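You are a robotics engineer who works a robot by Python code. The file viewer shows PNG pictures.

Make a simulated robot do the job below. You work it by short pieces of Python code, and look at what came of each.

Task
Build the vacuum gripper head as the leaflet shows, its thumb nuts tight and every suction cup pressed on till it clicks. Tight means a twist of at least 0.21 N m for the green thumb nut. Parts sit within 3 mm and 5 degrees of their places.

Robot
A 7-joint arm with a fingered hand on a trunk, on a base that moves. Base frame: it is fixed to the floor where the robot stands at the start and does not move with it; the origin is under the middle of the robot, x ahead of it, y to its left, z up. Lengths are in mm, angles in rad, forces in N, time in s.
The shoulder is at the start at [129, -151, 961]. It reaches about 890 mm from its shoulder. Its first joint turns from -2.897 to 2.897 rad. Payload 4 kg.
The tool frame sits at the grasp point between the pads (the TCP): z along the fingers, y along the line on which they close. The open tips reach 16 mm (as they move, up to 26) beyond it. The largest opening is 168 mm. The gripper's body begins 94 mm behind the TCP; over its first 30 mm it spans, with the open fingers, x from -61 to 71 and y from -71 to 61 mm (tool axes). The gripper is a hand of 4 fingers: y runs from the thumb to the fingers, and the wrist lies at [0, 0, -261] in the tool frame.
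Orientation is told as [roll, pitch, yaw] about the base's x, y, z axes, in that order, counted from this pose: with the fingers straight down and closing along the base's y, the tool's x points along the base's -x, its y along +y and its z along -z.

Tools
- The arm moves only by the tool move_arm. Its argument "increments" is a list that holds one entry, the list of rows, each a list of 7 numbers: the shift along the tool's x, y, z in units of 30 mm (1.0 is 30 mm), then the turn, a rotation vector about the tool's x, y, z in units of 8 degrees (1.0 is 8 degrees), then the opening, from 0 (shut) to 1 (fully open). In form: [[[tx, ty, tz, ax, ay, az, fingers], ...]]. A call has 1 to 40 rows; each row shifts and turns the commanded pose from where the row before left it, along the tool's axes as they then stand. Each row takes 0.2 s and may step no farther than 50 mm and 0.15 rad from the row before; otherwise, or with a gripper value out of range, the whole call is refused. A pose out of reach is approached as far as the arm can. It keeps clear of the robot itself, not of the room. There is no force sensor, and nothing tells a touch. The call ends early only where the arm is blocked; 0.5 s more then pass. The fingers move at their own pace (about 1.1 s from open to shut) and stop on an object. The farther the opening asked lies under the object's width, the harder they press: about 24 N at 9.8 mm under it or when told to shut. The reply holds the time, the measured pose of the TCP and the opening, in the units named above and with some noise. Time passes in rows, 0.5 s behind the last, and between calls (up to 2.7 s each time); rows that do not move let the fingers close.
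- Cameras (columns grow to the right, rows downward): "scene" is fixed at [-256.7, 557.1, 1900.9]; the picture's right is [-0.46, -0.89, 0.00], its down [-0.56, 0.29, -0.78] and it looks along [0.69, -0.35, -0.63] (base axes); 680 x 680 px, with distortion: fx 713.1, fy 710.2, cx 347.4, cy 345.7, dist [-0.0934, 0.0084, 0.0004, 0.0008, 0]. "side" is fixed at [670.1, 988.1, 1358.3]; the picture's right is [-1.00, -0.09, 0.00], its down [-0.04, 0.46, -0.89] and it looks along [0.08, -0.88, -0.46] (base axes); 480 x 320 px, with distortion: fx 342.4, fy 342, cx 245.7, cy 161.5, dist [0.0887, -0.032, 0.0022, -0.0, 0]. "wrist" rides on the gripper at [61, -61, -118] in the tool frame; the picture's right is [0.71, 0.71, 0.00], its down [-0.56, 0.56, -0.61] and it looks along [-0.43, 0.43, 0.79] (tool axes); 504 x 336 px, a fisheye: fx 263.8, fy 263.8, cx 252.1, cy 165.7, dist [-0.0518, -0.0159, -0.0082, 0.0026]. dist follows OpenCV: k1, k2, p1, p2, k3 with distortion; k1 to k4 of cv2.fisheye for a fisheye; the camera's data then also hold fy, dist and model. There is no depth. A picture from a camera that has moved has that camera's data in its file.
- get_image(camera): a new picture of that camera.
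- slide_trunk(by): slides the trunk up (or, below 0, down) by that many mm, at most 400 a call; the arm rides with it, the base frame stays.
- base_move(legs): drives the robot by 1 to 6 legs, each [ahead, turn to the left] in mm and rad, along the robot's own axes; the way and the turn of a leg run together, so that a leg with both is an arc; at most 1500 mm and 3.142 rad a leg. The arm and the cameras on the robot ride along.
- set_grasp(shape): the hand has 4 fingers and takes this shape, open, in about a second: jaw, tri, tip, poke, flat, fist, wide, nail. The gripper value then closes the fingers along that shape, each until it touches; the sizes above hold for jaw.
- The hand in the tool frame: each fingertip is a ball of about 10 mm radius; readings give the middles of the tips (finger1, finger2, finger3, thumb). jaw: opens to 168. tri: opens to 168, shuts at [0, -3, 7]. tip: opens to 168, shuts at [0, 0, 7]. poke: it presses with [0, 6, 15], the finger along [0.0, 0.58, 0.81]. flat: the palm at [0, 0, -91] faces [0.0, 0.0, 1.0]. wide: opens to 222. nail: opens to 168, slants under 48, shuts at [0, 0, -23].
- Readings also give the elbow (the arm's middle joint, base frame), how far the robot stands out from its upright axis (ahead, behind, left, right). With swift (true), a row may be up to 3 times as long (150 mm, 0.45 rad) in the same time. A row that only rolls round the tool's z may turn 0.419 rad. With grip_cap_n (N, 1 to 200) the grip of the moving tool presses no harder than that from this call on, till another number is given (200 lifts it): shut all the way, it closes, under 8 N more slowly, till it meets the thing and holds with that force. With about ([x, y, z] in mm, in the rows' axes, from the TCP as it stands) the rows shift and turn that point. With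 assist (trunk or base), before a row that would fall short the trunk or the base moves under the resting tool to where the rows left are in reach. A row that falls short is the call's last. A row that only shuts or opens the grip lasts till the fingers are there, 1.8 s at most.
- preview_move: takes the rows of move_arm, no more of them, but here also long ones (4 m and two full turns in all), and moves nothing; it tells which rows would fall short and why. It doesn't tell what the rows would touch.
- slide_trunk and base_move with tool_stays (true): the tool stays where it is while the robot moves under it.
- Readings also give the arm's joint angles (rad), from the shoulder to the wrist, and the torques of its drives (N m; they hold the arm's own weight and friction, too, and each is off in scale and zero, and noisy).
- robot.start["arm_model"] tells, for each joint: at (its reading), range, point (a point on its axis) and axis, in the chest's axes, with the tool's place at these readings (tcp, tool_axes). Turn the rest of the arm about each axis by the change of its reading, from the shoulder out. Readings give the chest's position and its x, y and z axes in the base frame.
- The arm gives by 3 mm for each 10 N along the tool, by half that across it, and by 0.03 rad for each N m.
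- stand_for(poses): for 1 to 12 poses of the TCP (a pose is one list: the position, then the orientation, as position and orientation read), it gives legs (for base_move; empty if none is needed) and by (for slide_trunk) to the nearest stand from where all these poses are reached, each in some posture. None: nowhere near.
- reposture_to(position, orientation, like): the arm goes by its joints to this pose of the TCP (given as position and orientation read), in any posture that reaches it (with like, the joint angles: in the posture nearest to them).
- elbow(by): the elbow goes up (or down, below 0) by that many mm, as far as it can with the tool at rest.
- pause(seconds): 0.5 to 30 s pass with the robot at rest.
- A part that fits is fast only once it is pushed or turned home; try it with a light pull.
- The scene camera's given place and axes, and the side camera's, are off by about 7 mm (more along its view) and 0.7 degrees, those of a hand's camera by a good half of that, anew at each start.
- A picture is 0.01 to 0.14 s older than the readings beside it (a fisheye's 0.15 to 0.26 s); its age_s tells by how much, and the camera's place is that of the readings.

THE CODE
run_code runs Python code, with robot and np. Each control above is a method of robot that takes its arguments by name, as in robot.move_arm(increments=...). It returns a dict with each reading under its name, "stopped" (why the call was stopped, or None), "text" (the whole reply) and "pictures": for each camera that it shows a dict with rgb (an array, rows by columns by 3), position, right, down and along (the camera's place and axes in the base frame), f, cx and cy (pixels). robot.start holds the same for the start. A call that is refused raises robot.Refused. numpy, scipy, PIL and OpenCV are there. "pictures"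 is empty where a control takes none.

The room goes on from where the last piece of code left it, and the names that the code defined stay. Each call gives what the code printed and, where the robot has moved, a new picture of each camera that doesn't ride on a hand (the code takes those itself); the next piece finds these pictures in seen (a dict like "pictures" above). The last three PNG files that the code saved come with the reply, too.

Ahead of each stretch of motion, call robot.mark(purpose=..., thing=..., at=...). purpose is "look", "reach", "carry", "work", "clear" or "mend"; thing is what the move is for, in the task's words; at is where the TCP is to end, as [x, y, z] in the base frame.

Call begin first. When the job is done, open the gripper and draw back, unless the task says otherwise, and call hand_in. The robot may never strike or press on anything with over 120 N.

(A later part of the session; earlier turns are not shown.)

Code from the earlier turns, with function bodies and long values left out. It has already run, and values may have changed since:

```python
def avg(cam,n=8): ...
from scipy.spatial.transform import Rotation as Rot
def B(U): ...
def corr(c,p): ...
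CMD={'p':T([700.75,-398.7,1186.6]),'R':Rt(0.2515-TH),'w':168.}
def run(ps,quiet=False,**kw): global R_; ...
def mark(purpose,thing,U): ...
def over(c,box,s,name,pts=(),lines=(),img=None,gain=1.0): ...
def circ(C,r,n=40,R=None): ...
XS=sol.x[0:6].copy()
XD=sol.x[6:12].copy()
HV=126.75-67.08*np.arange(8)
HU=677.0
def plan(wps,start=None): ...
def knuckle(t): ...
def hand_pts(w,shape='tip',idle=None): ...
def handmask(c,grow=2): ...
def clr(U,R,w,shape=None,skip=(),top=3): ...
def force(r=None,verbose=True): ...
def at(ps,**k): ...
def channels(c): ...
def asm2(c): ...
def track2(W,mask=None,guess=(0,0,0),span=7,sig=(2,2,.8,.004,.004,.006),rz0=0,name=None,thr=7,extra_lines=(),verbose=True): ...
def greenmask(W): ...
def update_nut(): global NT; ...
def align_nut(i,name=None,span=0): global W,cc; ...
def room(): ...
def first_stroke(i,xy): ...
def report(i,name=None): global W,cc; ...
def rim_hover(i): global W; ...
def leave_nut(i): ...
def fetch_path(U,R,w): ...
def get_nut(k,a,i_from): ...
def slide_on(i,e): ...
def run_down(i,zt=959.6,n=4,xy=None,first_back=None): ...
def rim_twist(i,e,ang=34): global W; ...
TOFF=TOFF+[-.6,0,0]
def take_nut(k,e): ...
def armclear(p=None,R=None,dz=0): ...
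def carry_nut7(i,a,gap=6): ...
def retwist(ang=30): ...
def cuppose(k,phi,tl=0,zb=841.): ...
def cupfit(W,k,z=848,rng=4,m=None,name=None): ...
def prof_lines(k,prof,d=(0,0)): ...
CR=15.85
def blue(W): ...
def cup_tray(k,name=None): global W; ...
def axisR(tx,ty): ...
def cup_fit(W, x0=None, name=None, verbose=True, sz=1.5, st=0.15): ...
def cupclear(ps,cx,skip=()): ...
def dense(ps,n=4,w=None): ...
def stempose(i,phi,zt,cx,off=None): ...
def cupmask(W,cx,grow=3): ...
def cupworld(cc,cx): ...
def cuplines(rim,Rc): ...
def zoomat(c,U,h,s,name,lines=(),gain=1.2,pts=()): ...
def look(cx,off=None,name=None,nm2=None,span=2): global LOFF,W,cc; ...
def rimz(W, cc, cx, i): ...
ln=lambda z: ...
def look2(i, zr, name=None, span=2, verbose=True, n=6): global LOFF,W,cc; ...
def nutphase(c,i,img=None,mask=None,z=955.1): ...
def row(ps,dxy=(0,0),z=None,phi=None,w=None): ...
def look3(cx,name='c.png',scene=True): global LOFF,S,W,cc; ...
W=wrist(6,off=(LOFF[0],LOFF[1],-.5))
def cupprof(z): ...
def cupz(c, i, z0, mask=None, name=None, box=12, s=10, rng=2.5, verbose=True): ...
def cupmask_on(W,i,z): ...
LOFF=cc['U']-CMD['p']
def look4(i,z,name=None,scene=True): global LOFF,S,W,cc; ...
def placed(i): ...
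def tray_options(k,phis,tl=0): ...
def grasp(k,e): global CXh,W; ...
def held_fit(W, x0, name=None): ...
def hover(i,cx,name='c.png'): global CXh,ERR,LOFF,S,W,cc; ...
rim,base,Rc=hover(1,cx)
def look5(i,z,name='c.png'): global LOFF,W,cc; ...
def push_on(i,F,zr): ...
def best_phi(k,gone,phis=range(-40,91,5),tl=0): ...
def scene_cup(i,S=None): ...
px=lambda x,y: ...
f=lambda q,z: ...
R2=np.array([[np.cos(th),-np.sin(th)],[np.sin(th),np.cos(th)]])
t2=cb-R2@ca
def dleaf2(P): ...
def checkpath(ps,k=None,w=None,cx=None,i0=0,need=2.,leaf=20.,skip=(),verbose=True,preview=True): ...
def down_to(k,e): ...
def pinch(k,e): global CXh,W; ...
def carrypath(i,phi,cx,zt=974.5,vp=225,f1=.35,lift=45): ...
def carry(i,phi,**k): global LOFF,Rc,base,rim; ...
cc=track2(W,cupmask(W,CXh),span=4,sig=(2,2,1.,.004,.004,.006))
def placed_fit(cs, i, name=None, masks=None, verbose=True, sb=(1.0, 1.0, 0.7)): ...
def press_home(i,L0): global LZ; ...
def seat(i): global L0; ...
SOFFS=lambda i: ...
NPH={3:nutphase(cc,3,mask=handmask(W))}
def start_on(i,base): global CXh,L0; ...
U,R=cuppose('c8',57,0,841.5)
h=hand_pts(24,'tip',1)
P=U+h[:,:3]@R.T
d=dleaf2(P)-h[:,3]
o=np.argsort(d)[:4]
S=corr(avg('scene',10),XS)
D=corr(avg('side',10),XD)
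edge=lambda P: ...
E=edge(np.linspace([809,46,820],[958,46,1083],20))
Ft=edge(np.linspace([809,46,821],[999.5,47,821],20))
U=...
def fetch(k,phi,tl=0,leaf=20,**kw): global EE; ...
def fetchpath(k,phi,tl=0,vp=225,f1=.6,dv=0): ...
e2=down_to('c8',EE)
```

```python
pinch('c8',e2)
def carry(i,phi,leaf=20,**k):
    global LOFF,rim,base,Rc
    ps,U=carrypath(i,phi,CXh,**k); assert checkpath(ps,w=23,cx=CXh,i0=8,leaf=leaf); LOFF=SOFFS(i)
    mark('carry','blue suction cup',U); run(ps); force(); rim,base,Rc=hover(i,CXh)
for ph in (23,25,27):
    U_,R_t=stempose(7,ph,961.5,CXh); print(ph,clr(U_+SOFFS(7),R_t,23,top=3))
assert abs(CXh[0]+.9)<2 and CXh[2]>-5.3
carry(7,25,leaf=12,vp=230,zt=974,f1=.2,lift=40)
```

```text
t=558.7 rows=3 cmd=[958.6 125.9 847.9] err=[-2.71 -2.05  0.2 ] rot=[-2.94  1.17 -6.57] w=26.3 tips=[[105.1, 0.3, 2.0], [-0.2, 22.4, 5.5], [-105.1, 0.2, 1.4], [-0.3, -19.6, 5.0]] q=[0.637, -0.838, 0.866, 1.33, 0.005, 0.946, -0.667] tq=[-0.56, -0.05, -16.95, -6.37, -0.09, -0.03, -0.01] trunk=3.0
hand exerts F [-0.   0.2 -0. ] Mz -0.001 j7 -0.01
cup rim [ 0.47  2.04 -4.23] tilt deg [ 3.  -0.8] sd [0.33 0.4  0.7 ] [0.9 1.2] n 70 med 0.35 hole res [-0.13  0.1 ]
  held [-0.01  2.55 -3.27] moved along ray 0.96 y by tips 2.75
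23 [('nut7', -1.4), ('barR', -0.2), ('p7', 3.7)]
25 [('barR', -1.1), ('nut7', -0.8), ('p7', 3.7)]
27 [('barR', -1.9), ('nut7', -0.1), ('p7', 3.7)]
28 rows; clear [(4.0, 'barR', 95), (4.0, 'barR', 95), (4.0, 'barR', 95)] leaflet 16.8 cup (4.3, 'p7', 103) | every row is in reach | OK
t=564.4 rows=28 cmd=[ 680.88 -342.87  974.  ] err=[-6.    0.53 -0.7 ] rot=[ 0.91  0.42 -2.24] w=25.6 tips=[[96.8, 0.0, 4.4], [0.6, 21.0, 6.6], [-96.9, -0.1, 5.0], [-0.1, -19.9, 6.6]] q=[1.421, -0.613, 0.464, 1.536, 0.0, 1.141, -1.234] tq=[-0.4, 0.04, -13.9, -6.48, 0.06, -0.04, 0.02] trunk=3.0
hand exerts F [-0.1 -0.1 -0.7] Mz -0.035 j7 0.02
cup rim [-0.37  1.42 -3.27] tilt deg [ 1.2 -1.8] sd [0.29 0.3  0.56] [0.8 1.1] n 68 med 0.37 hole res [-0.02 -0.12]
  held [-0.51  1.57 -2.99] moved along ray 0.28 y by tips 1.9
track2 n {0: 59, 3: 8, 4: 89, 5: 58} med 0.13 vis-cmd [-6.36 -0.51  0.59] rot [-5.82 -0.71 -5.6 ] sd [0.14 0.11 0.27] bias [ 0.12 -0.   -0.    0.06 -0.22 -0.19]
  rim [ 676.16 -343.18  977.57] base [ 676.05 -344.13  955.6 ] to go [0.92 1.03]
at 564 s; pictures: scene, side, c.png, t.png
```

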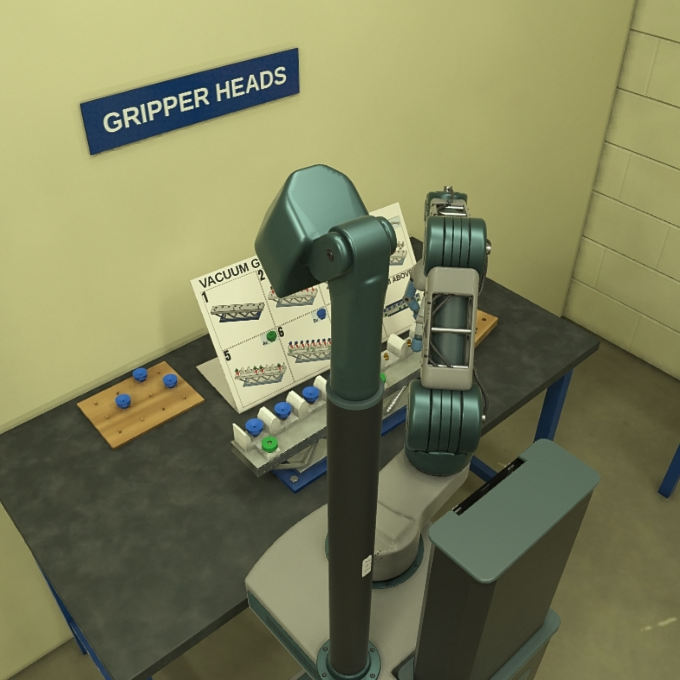

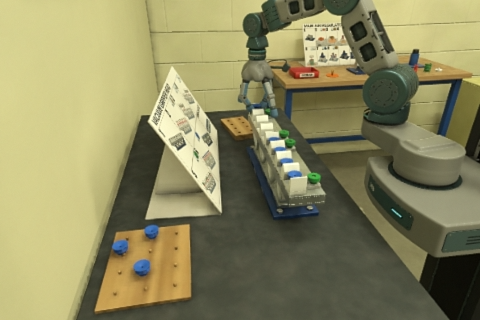

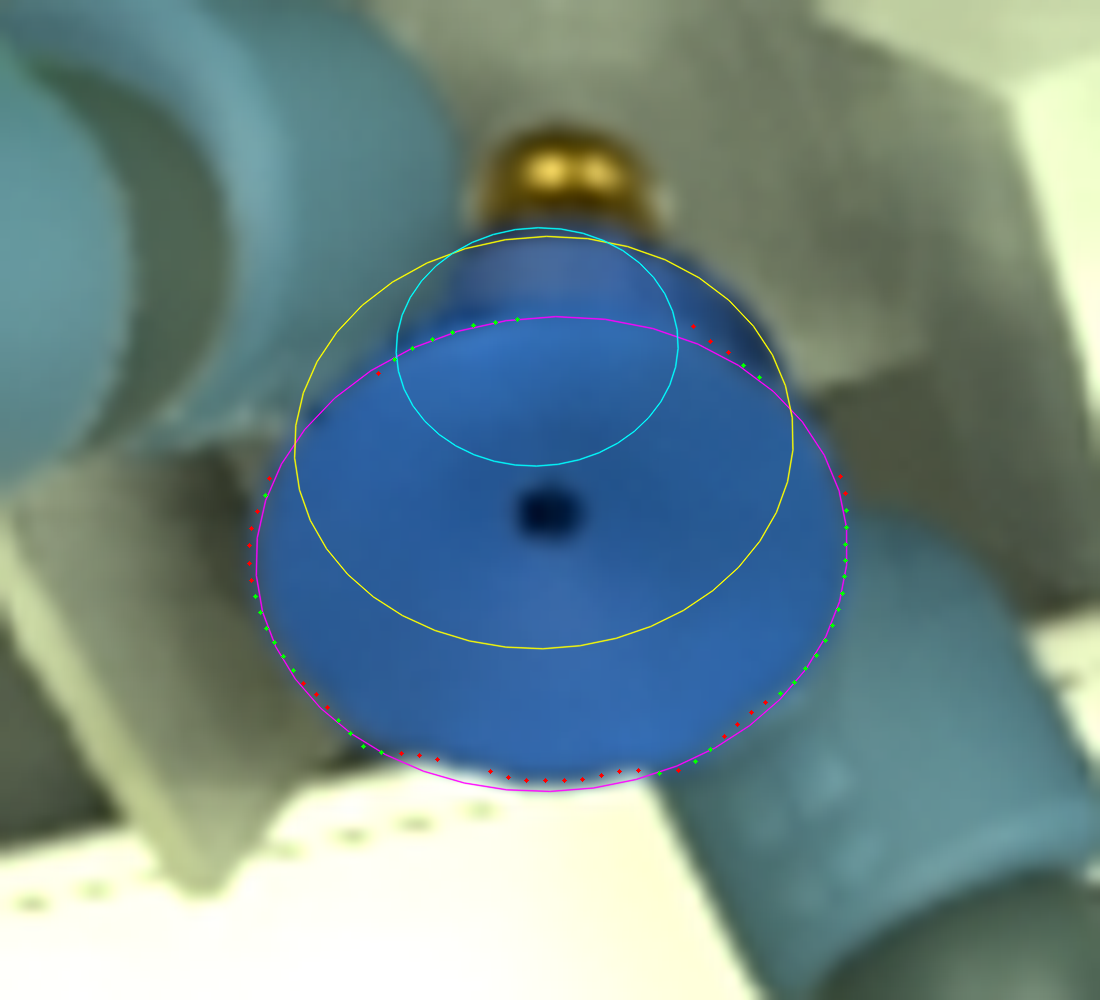

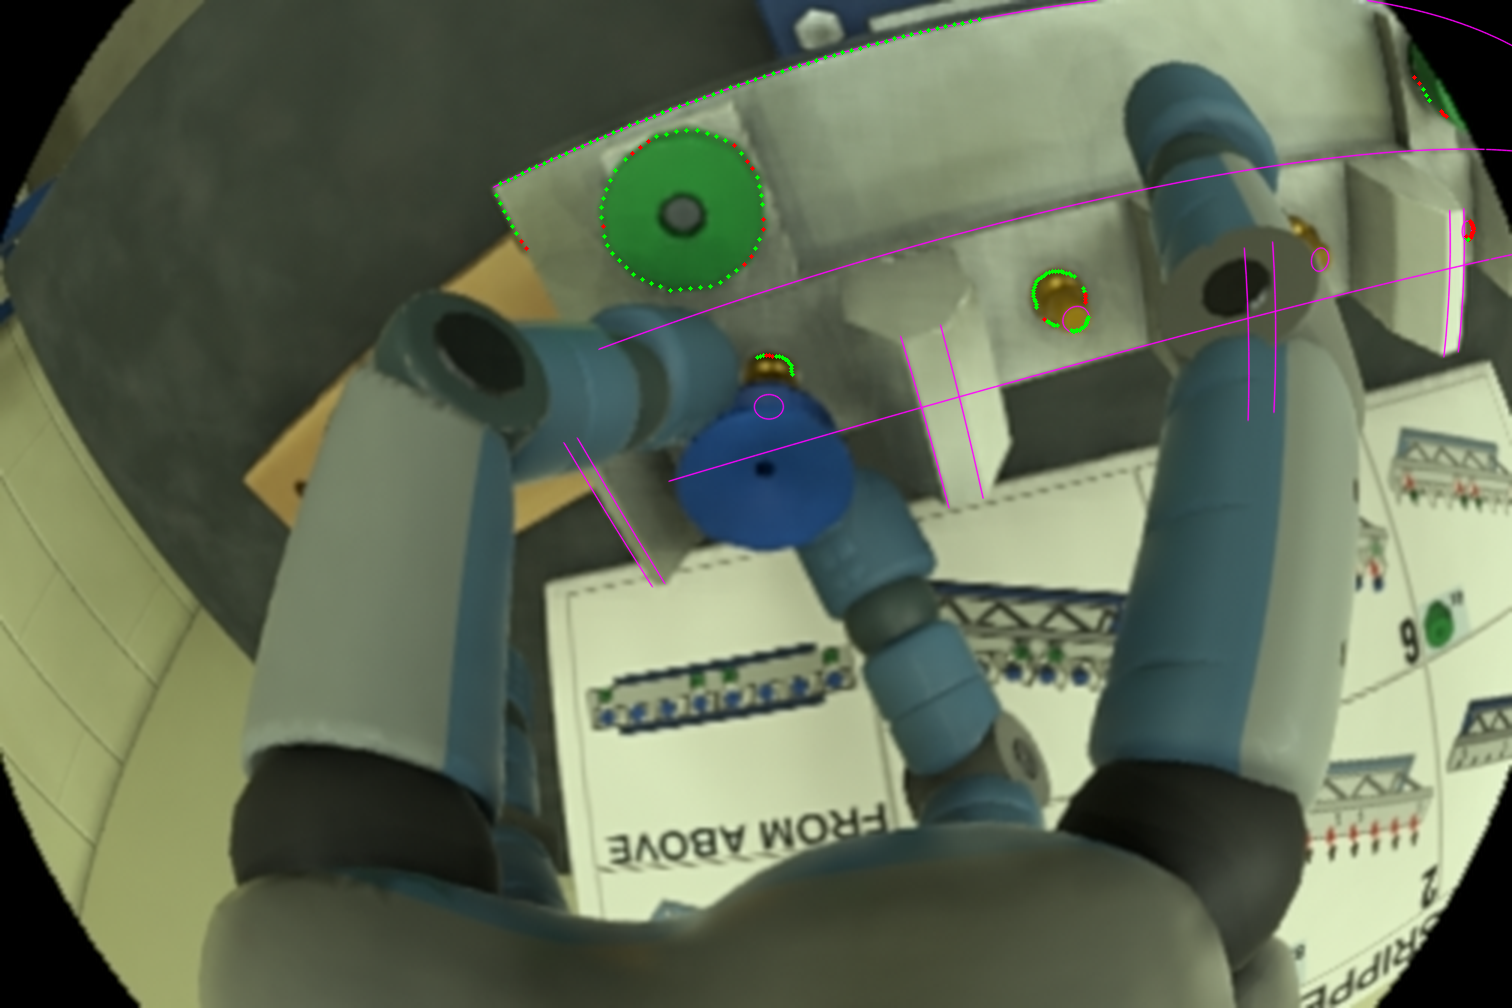

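```python
NPH[7]=nutphase(cc,7,mask=handmask(W)); print(NPH[7])
print(seat(7)); print(nutphase(cc,7,mask=handmask(W)))
```

```text
({10: (0.029, -10.6), 12: (0.093, 0.8), 14: (0.007, -12.4), 16: (0.016, -3.8)}, 180)
hand exerts F [-0.4  0.1  0.1] Mz -0.012 j7 0.0
cup rim [-0.44  1.15 -3.58] tilt deg [ 0.4 -1.1] sd [0.28 0.28 0.53] [0.8 1. ] n 67 med 0.26 hole res [-0.02 -0.09]
  held [-0.68  1.41 -3.1 ] moved along ray 0.48 y by tips 1.9
track2 n {0: 57, 3: 6, 4: 72, 5: 52} med 0.09 vis-cmd [-5.83 -0.93  0.87] rot [-2.49 -1.92 -5.19] sd [0.13 0.12 0.27] bias [ 0.16  0.    0.    0.06 -0.23 -0.15]
  rim [ 677.39 -342.96  973.98] base [ 677.47 -343.44  951.99] to go [-0.45  0.49]
hand exerts F [-0.4  0.  -5.3] Mz -0.021 j7 0.01
track2 n {0: 61, 3: 5, 4: 52, 5: 43} med 0.07 vis-cmd [-6.47 -0.57  2.76] rot [-1.09 -1.24 -4.26] sd [0.13 0.11 0.28] bias [ 0.18  0.   -0.    0.02 -0.23 -0.17]
  TCP [ 674.75 -342.09  966.78] rim z by axis 968.97 miss [0.09 0.25] hole px [254.02 156.02]
hand exerts F [-0.3  0.1 -9.8] Mz 0.015 j7 -0.03
track2 n {0: 62, 3: 5, 4: 52, 5: 41} med 0.07 vis-cmd [-6.05 -0.49  5.1 ] rot [-0.81 -1.24 -4.11] sd [0.14 0.1  0.28] bias [ 0.16 -0.    0.   -0.02 -0.24 -0.16]
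  TCP [ 674.77 -342.    964.15] rim z by axis 966.75 miss [0.12 0.32] hole px [254.01 156.47]
[[96.8, 0.0, 4.4], [-0.4, 19.9, 4.8], [-96.9, -0.1, 5.0], [-0.1, -19.9, 6.6]]
shift [0.55 0.17]
t=572.4 rows=8 cmd=[ 680.27 -341.64  969.61] err=[-4.67  0.46 12.19] rot=[ -6.18 -12.8   -2.19] w=0.2 tips=[[98.1, 0.6, 4.6], [-0.6, 6.6, 5.6], [-98.5, 0.4, 4.2], [-0.5, -5.5, 5.2]] q=[1.449, -0.648, 0.457, 1.52, -0.009, 1.152, -1.222] tq=[0.96, 1.15, -3.11, 0.54, 0.33, 0.23, 0.02] trunk=3.0
hand exerts F [ -2.   -1.  -25.4] Mz -0.028 j7 0.02
  cmd z 969.6 TCP [ 675.8  -342.13  980.76] read z 981.8 tips [-0.6, 6.6, 5.6] [-0.5, -5.5, 5.2]
  cup 7 outline z 962.55 n 32 up/down [np.float64(966.63), np.float64(962.5)]
(array([ -1.99,  -1.01, -25.44]), np.float64(962.5536967915887))
({10: (0.037, -11.2), 12: (0.095, 0.3), 14: (0.021, -9.0), 16: (0.015, -7.8)}, 180)
at 572 s; pictures: scene, side, t.png, c2.png, c.png
```

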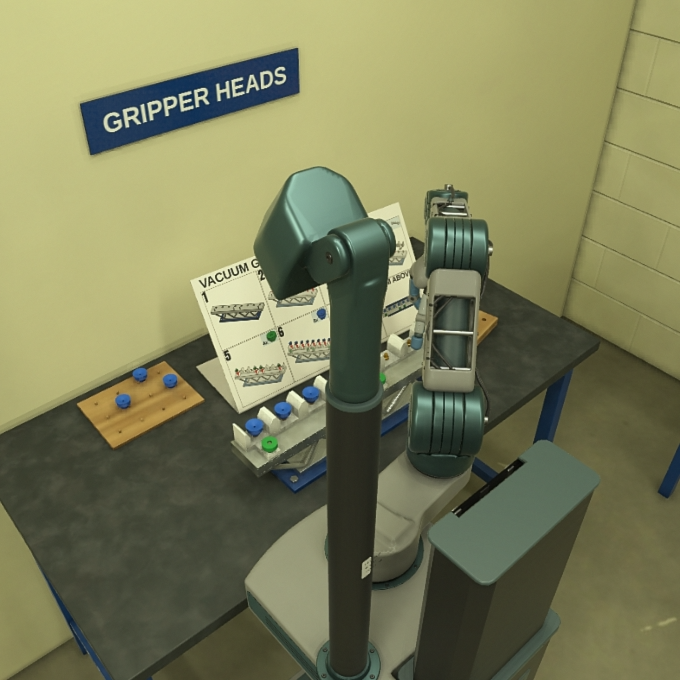

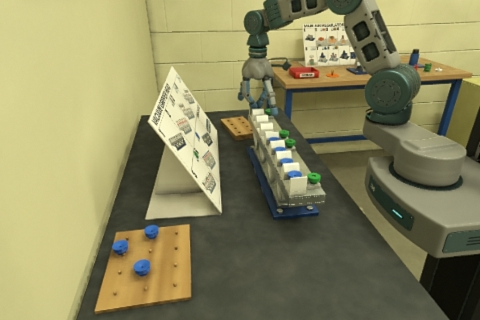

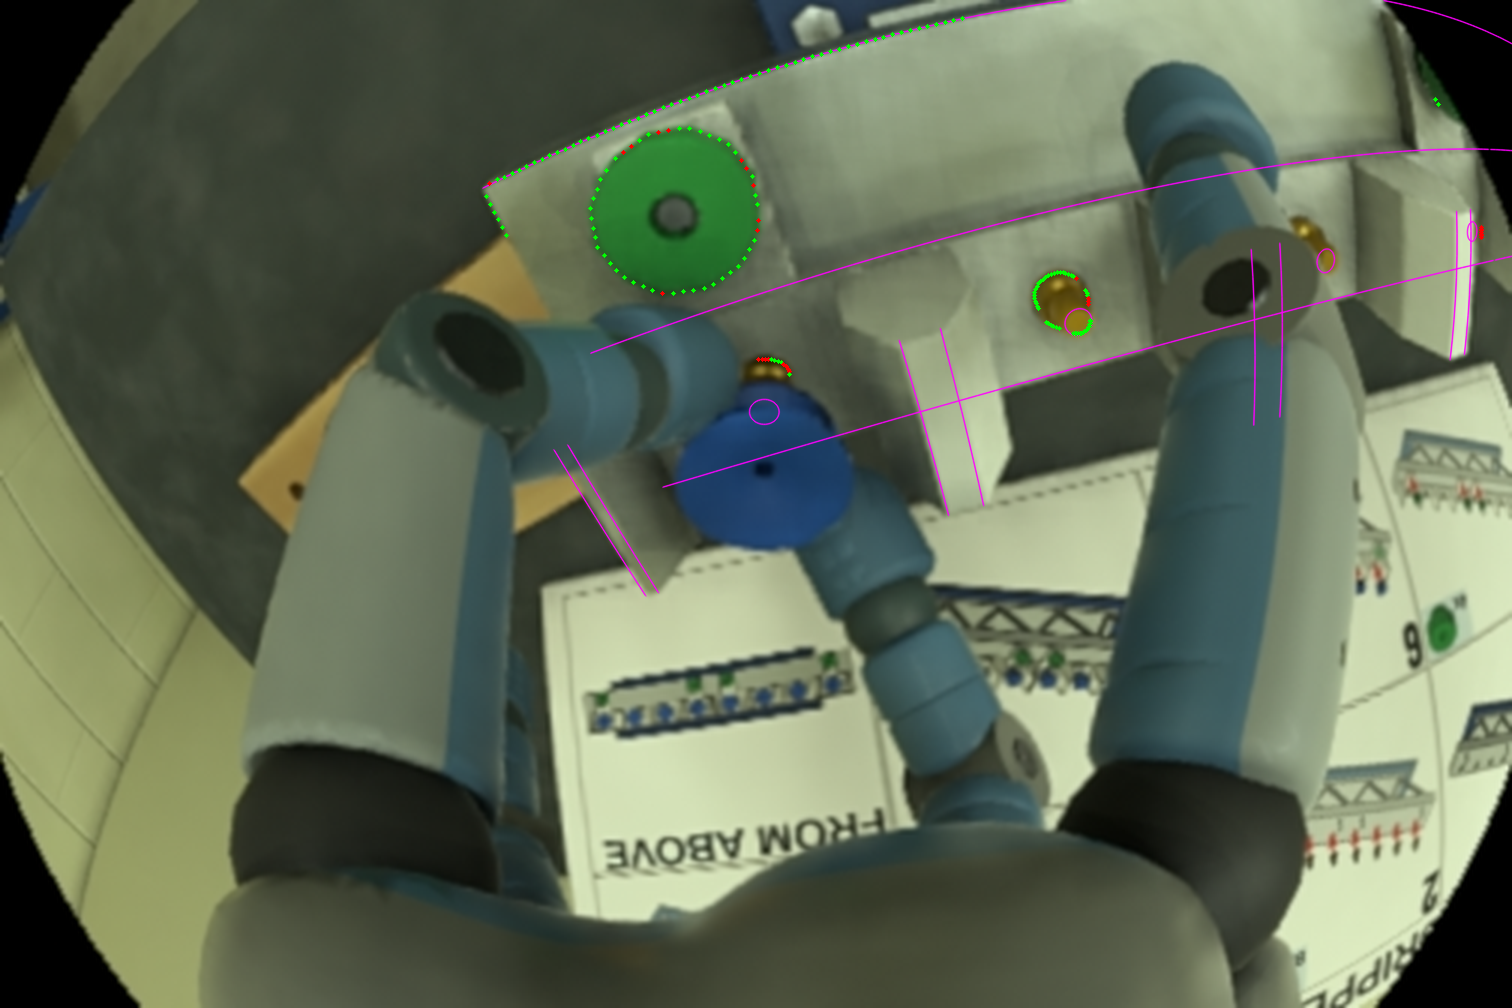

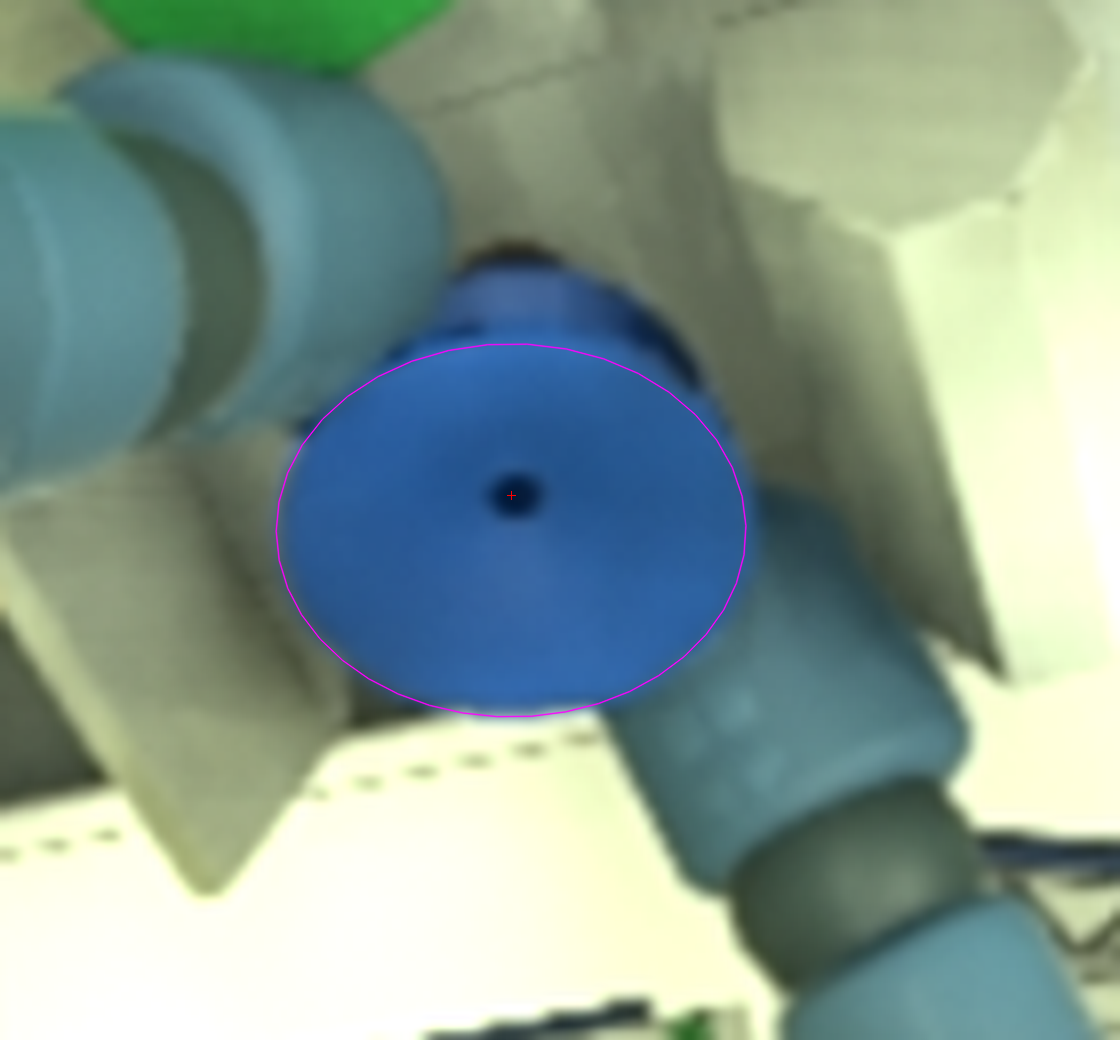

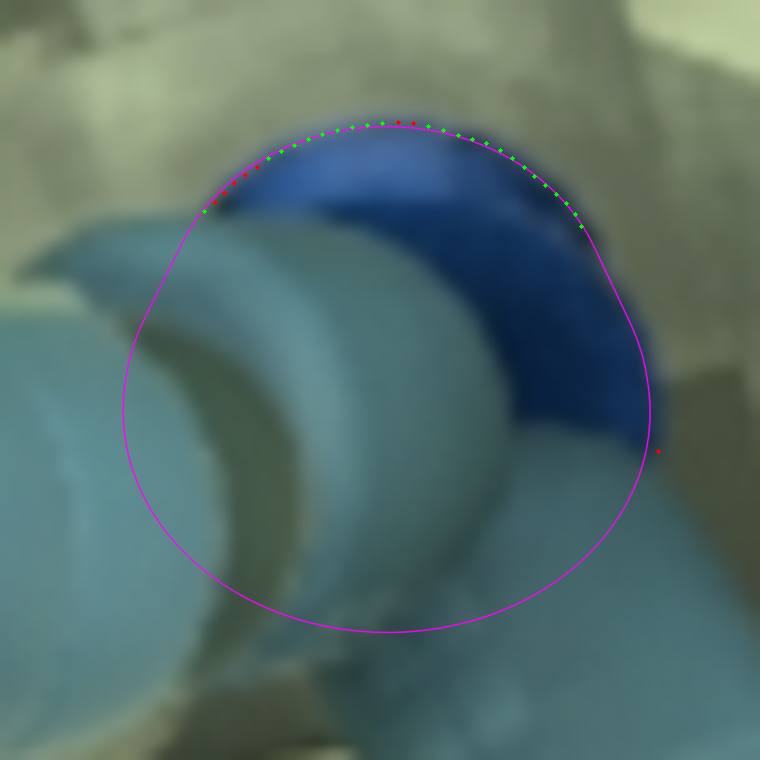

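```python
print(best_phi('c2',[],phis=(-35,-30,-25)))
ps,U=fetchpath('c2',-30,vp=240); checkpath(ps,i0=8,preview=False)
fetch('c2',-30,vp=240,leaf=30)
assert np.hypot(*EE[:2])<6
e2=down_to('c2',EE)
```

```text
[(('c5', 28.2), -35), (('c4', 20.4), -30), (('c4', 11.8), -25)]
27 rows; clear [(16.5, 'c2', 99), (16.5, 'c2', 99), (16.5, 'c2', 99)] leaflet 73.0 cup (99,) | every row is in reach | OK
27 rows; clear [(16.5, 'c2', 99), (16.5, 'c2', 99), (16.5, 'c2', 99)] leaflet 73.0 cup (99,) | every row is in reach | OK
t=577.9 rows=27 cmd=[1022.39  238.75  877.9 ] err=[-4.4 -2.9 -0.2] rot=[-5.19  3.01 -5.3 ] w=40.9 tips=[[123.5, 0.5, -13.6], [0.7, 31.1, 6.5], [-123.3, -0.4, -12.6], [-0.1, -29.6, 6.6]] q=[0.173, -0.44, 1.009, 0.946, 0.01, 1.19, 0.792] tq=[0.1, -0.21, -18.52, -6.6, 0.06, -0.06, -0.06] trunk=3.0
hand exerts F [ 0.1 -0.5 -0.2] Mz 0.044 j7 -0.06
cup - grip centre [  0.23  -2.13 -23.5 ] rim-hole (array([0.37, 0.23, 0.  ]), np.float64(15.98), 36)
(24.4, 'c4', 11)
t=579.0 rows=5 cmd=[1022.62  236.62  847.9 ] err=[-2.95 -1.82  0.6 ] rot=[-5.19  3.01 -3.3 ] w=40.9 tips=[[123.5, 0.5, -13.6], [0.7, 31.1, 6.5], [-123.3, -0.4, -12.6], [-0.1, -29.6, 6.6]] q=[0.204, -0.475, 1.068, 0.939, 0.009, 1.136, 0.796] tq=[0.17, -0.27, -18.57, -6.4, -0.03, -0.06, 0.02] trunk=3.0
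cup - grip centre [0.13 0.82 6.5 ] rim-hole (array([0.24, 0.16, 0.  ]), np.float64(16.05), 29)
at 579 s; pictures: scene, side, c0.png, c.png
```

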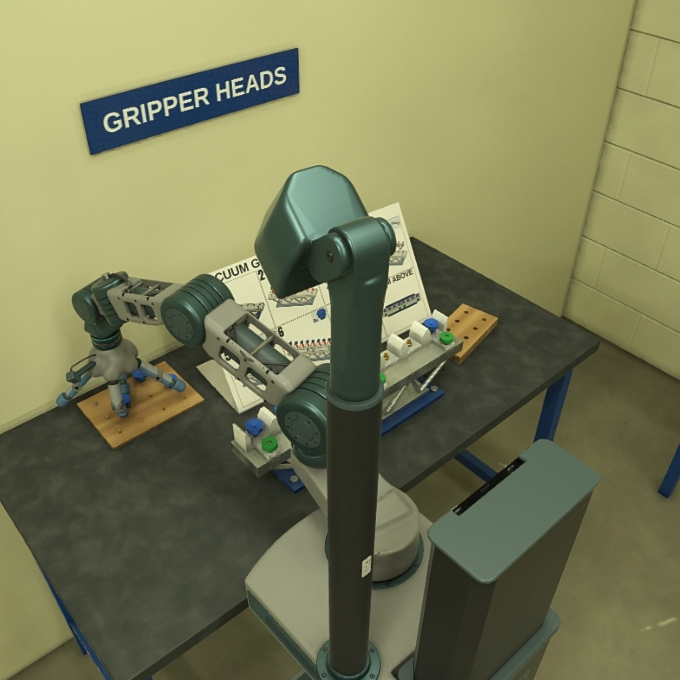

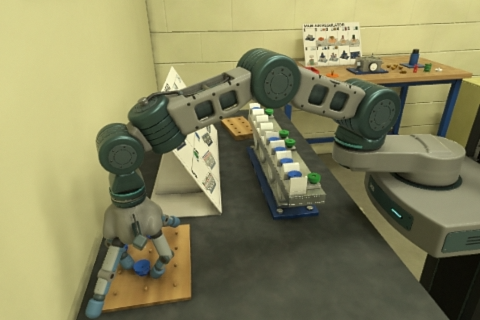

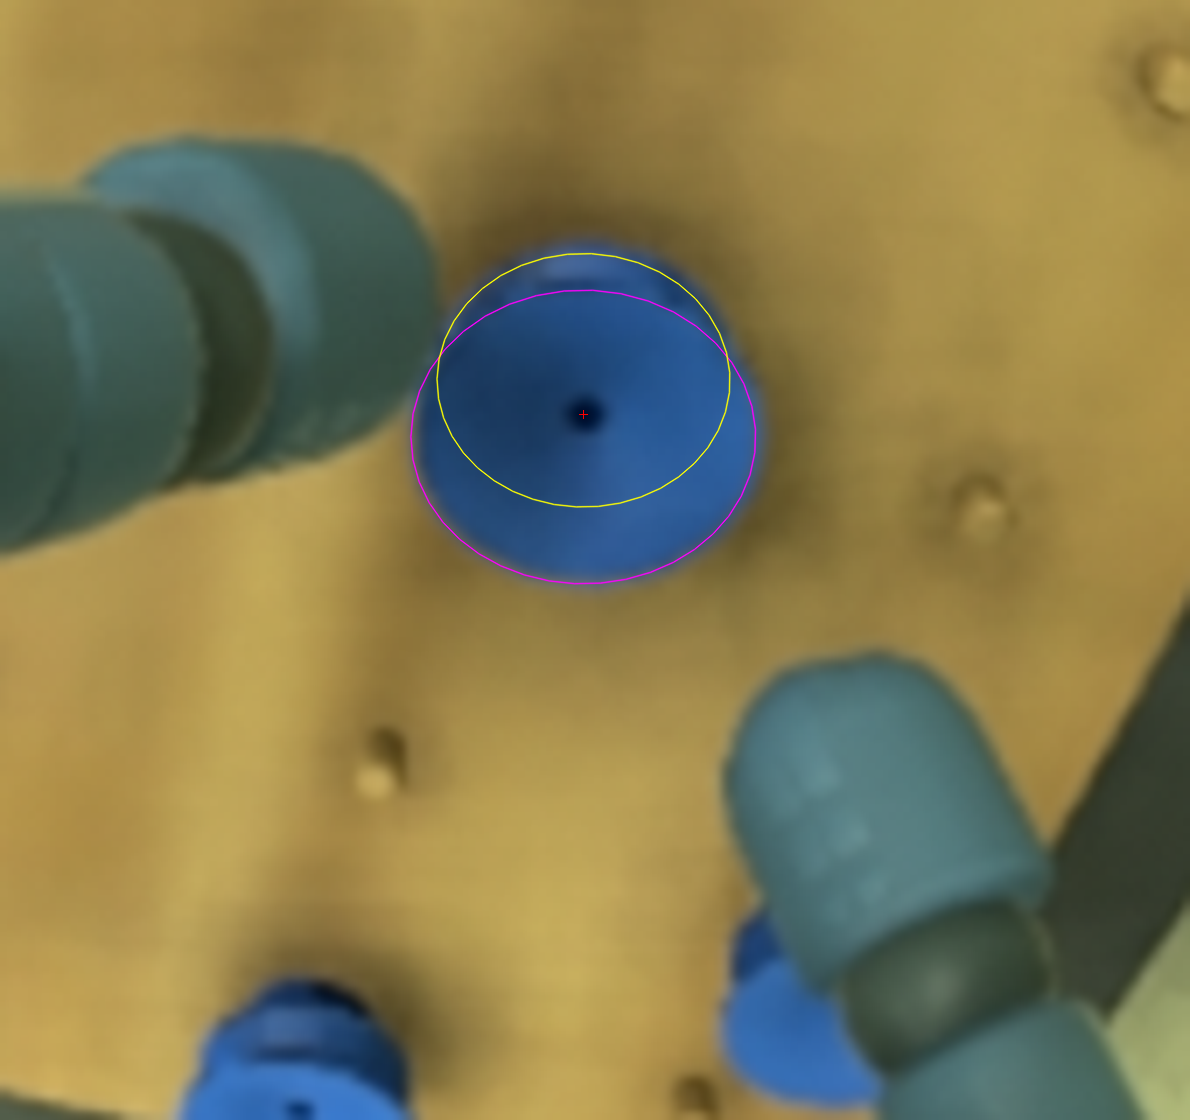

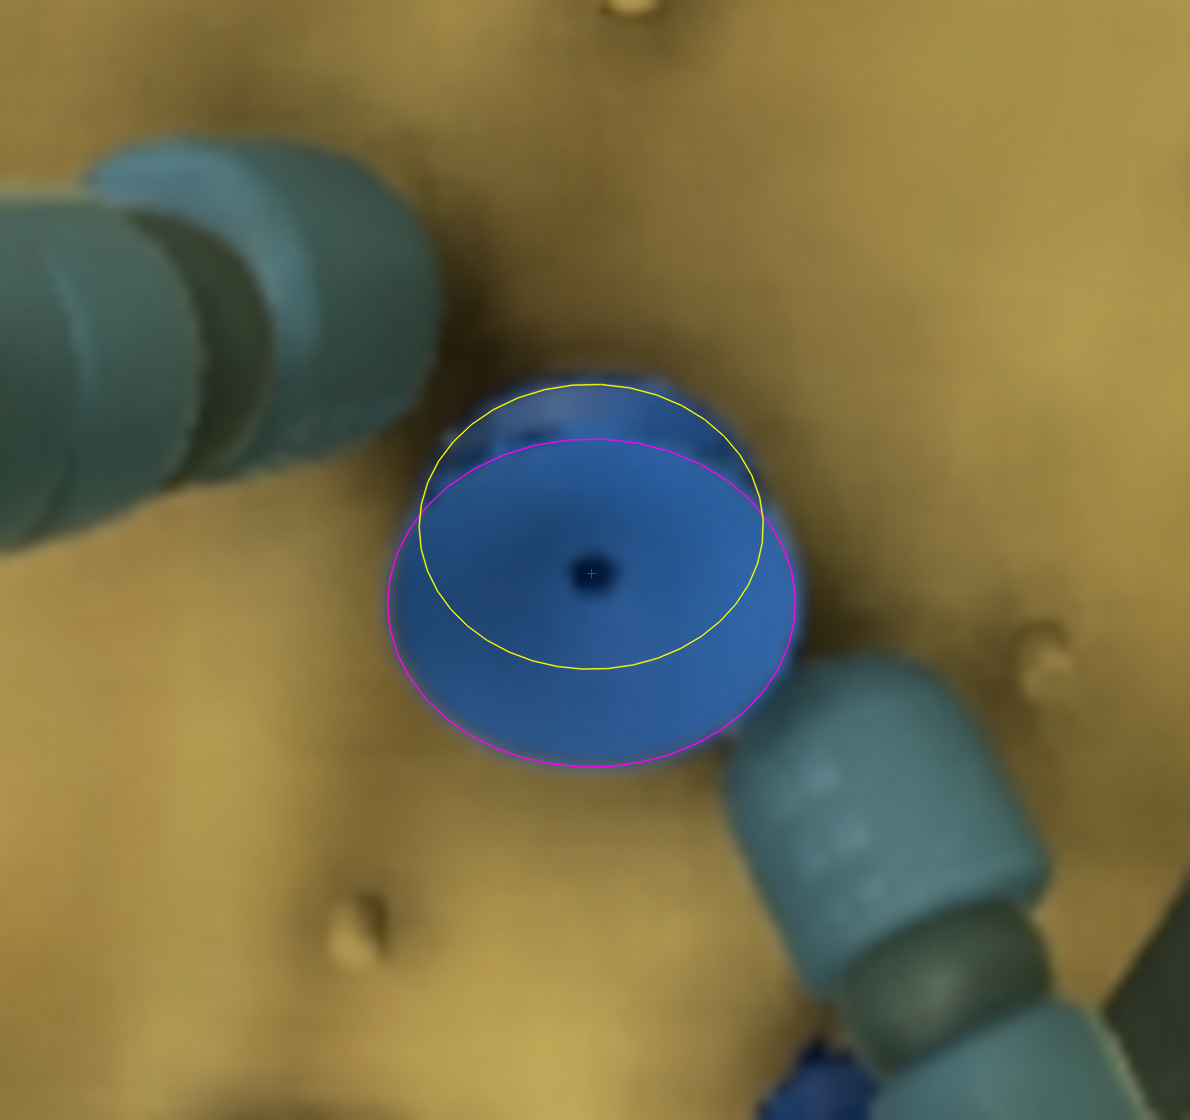

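```python
Wwall=W
S=corr(avg('scene',20),XS); scene_cup(0); scene_cup(7); zoomat(S,[HU,HV[7],960],24,16,'s.png',[circ(B([HU,HV[7],963.6]),CR)],gain=1.2)
pinch('c2',e2)
for ph in (-23,-25,-27):
    U_,R_t=stempose(4,ph,961.5,CXh); print(ph,clr(U_+SOFFS(4),R_t,23,top=3))
assert abs(CXh[0]+.9)<2.2 and CXh[2]>-5.3
carry(4,-25,leaf=30,vp=240,zt=974)
```

```text
cup 0 hole px off [ 0.2  -0.21]
cup 7 hole px off [ 0.04 -0.09]
t=581.0 rows=3 cmd=[1022.7   237.11  847.9 ] err=[-3.12 -2.29  0.4 ] rot=[-6.19  1.28 -5.3 ] w=25.4 tips=[[103.9, -0.3, 1.3], [0.4, 20.3, 7.2], [-103.9, -0.3, 2.2], [-0.1, -20.4, 6.0]] q=[0.204, -0.476, 1.068, 0.941, 0.009, 1.136, 0.798] tq=[-0.36, 0.02, -18.49, -6.77, -0.03, 0.03, 0.01] trunk=3.0
hand exerts F [-0.2 -0.  -0.1] Mz -0.022 j7 0.01
cup rim [ 0.26  1.06 -2.64] tilt deg [ 1.9 -1.8] sd [0.36 0.35 0.7 ] [0.9 0.9] n 69 med 0.37 hole res [ 0.19 -0.13]
  held [ 0.26  1.06 -2.65] moved along ray -0.01 y by tips 1.3
-23 [('nut4', -0.7), ('barR', 0.4), ('p4', 5.1)]
-25 [('barR', -0.4), ('nut4', -0.1), ('p4', 5.1)]
-27 [('barR', -1.2), ('nut4', 0.5), ('p4', 5.1)]
24 rows; clear [(3.6, 'barR', 87), (3.6, 'barR', 87), (3.6, 'barR', 87)] leaflet 65.2 cup (3.6, 'p4', 79) | every row is in reach | OK
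t=586.0 rows=24 cmd=[ 681.53 -140.96  974.  ] err=[-6.12 -1.31 -0.4 ] rot=[-3.57 -0.53 -7.57] w=25.6 tips=[[97.6, 0.6, 5.1], [0.7, 20.3, 5.8], [-98.4, -0.1, 4.4], [-0.1, -20.4, 6.0]] q=[1.267, -0.881, -0.005, 2.169, 0.007, 0.976, 0.058] tq=[-0.58, 0.07, -8.09, -6.39, -0.01, 0.0, 0.04] trunk=3.0
hand exerts F [-0.1  0.1  0.4] Mz -0.051 j7 0.04
cup rim [ 0.51  0.68 -3.43] tilt deg [ 1.  -0.7] sd [0.34 0.31 0.64] [0.9 0.8] n 74 med 0.32 hole res [ 0.17 -0.04]
  held [ 0.3   0.89 -3.02] moved along ray 0.41 y by tips 1.3
track2 n {0: 30, 1: 15, 4: 34, 5: 41} med 0.16 vis-cmd [-6.01  0.16  0.58] rot [-4.48 -2.58 -7.49] sd [0.16 0.19 0.39] bias [ 0.2   0.18  0.   -0.   -0.16 -0.21]
  rim [ 676.44 -140.9   977.61] base [ 676.04 -141.07  955.61] to go [ 0.84 -0.55]
at 586 s; pictures: scene, side, s.png, c.png, t.png
```

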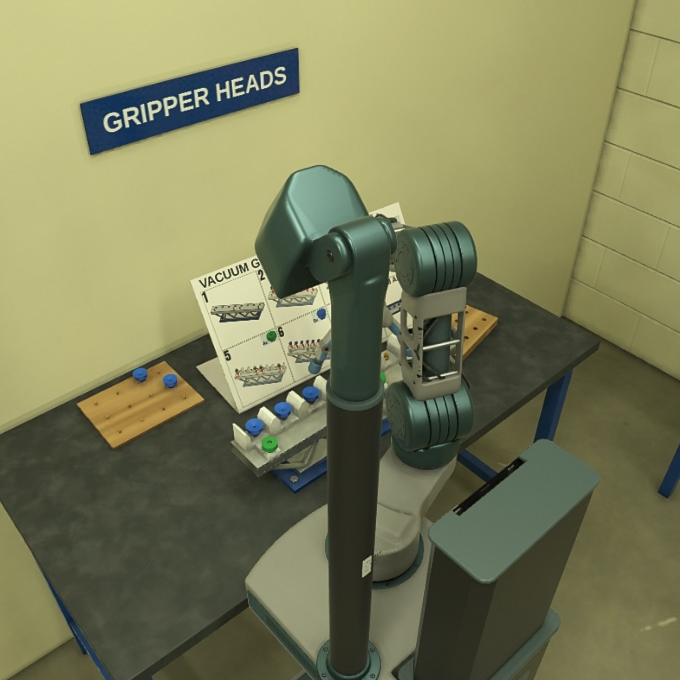

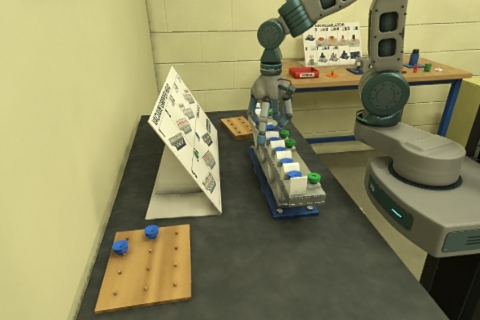

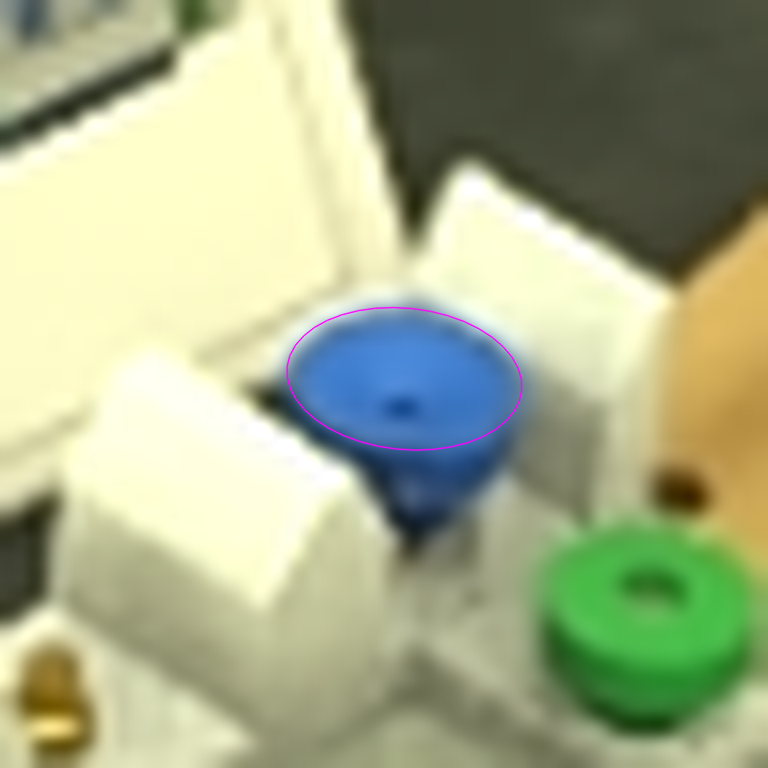

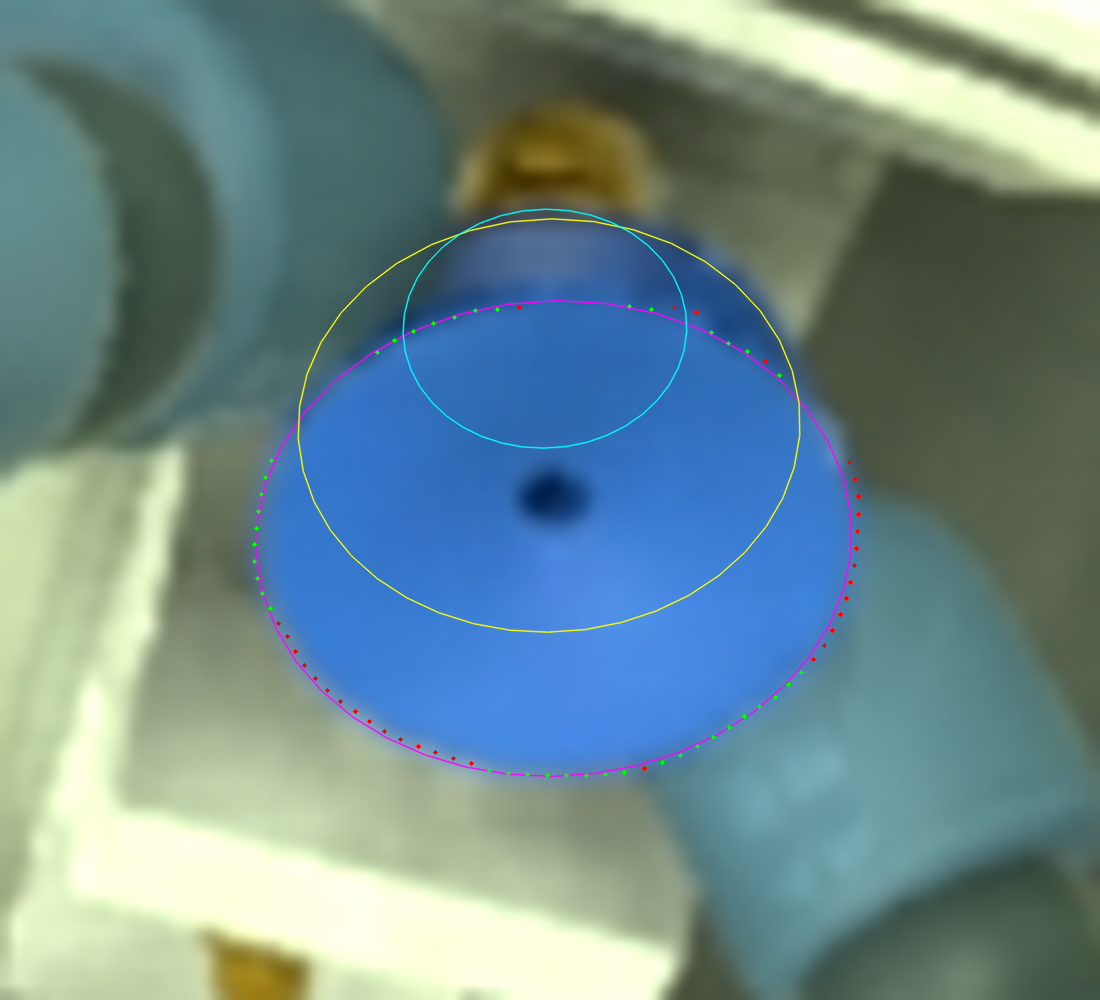

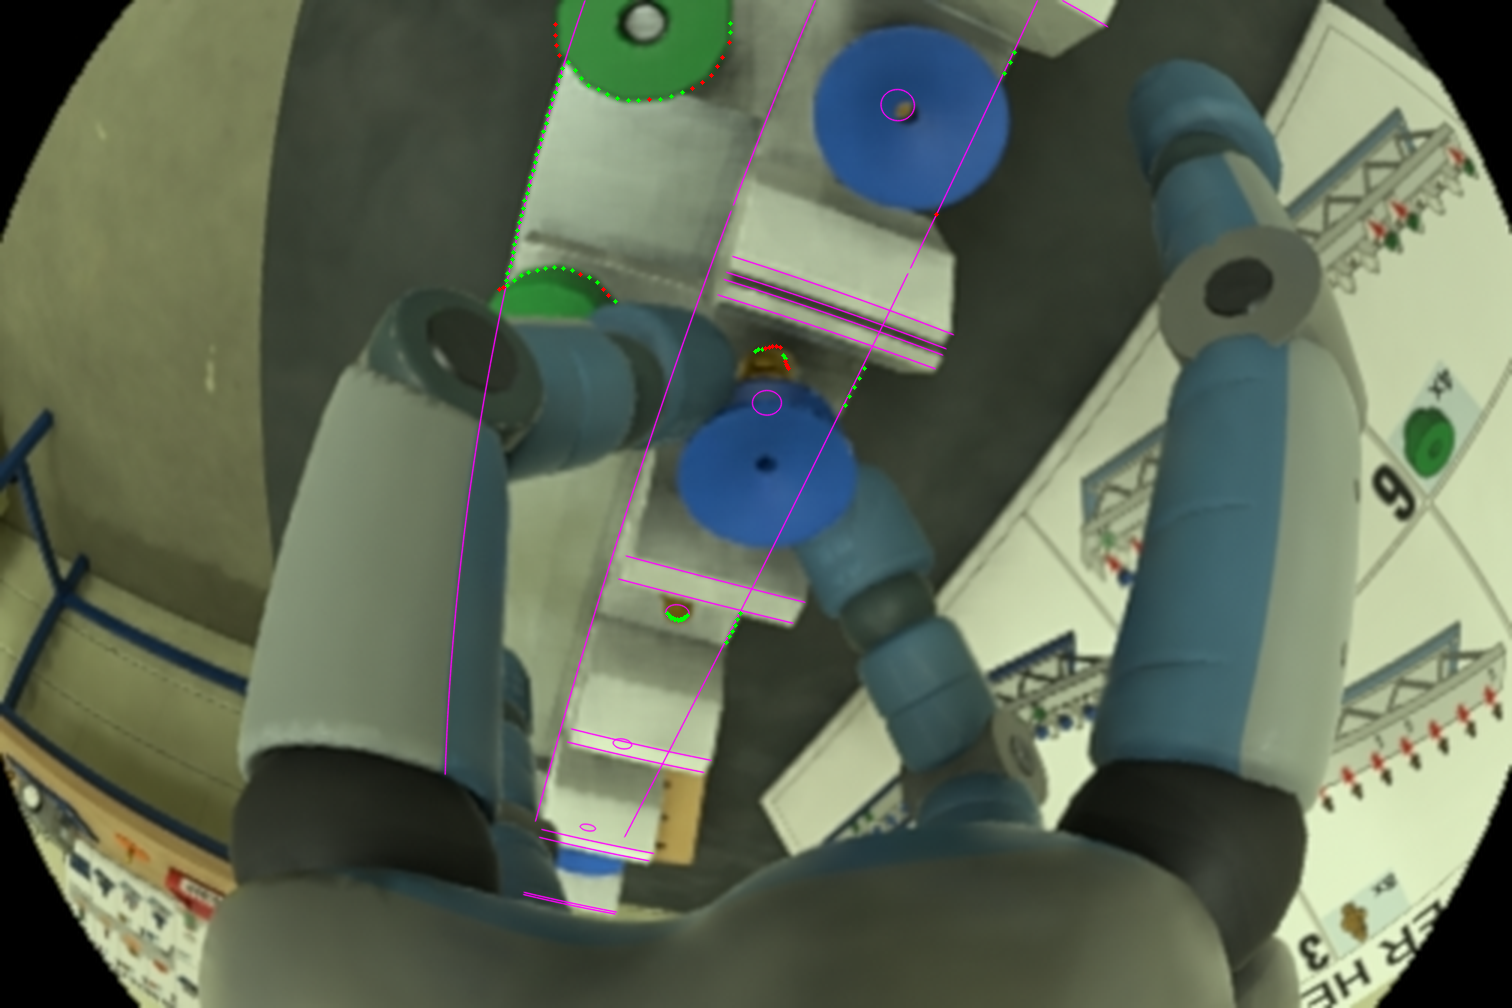

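```python
hm=handmask(W,1); placed_fit([cc],3,None,[hm],sb=(.5,.5,.5)); NPH[4]=nutphase(cc,4,mask=handmask(W,0)); print(NPH[4], nutphase(cc,3,mask=handmask(W)))
print(seat(4)); print(nutphase(cc,4,mask=handmask(W,0)))
```

```text
cup 3 rim off [ 0.81 -0.09  0.4 ] foot off [ 0.75 -0.07  0.4 ] lean deg (u,v) [ 0.1 -0.1] sd [1.4 1.5] n [68] bias 0.33 hole res [array([-0.25, -0.26])]
({10: (0.051, 3.8), 12: (0.031, -4.5), 14: (0.024, -10.8), 16: (0.016, 7.5)}, 20) ({10: (0.038, -0.2), 12: (0.155, 4.6), 14: (0.083, 7.8), 16: (0.067, 6.9)}, 110)
hand exerts F [-0.3 -0.1 -0.1] Mz 0.009 j7 -0.02
cup rim [ 0.62  0.51 -3.68] tilt deg [ 0.9 -0.4] sd [0.3  0.27 0.56] [0.8 0.7] n 75 med 0.17 hole res [ 0.15 -0.06]
  held [ 0.32  0.82 -3.08] moved along ray 0.6 y by tips 1.3
track2 n {0: 21, 1: 13, 4: 29, 5: 41} med 0.13 vis-cmd [-5.96  0.42  0.15] rot [-4.98 -3.12 -7.67] sd [0.15 0.18 0.37] bias [ 0.24  0.1  -0.    0.   -0.2  -0.18]
  rim [ 677.15 -141.06  973.22] base [ 676.85 -141.16  951.23] to go [ 0.06 -0.44]
hand exerts F [-0.3  0.  -3.6] Mz -0.001 j7 -0.01
track2 n {0: 22, 1: 12, 4: 20, 5: 39} med 0.11 vis-cmd [-6.07  0.74  1.34] rot [-4.74 -2.97 -7.76] sd [0.14 0.19 0.41] bias [ 0.22  0.1   0.   -0.   -0.28 -0.15]
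  TCP [ 676.24 -141.13  966.1 ] rim z by axis 969.16 miss [-0.04 -0.02] hole px [254.33 154.47]
hand exerts F [ 0.2 -0.2 -9.5] Mz 0.0 j7 -0.01
track2 n {0: 22, 1: 10, 4: 20, 5: 37} med 0.13 vis-cmd [-5.57  0.57  2.86] rot [-5.15 -3.08 -8.79] sd [0.13 0.19 0.4 ] bias [ 0.21  0.07 -0.   -0.   -0.27 -0.13]
  TCP [ 676.33 -141.3   961.79] rim z by axis 965.41 miss [-0.16 -0.06] hole px [254.06 154.77]
[[97.6, 0.6, 5.1], [0.7, 20.3, 5.8], [-98.4, -0.1, 4.4], [-0.1, -20.4, 6.0]]
shift [0.52 1.34]
t=594.0 rows=8 cmd=[ 681.33 -140.83  969.98] err=[-4.09  0.04 13.22] rot=[ -8.68 -11.39  -7.55] w=0.0 tips=[[97.6, 0.2, 4.8], [0.7, 5.7, 6.1], [-98.5, 0.0, 4.3], [0.1, -6.3, 5.4]] q=[1.257, -0.867, -0.024, 2.166, 0.005, 0.988, 0.056] tq=[-0.19, 0.3, 0.86, 1.61, 0.13, 0.24, -0.01] trunk=3.0
hand exerts F [ -0.9  -0.5 -29.4] Mz -0.001 j7 -0.01
  cmd z 970.0 TCP [ 677.73 -140.07  980.77] read z 983.2 tips [0.7, 5.7, 6.1] [0.1, -6.3, 5.4]
  cup 4 outline z 963.23 n 30 up/down [None, np.float64(963.23)]
(array([ -0.94,  -0.51, -29.35]), np.float64(963.2286826440381))
({10: (0.101, 14.0), 12: (0.102, 10.3), 14: (0.058, -9.2), 16: (0.058, -10.8)}, 65)
at 594 s; pictures: scene, side, t.png, c2.png, c.png
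```

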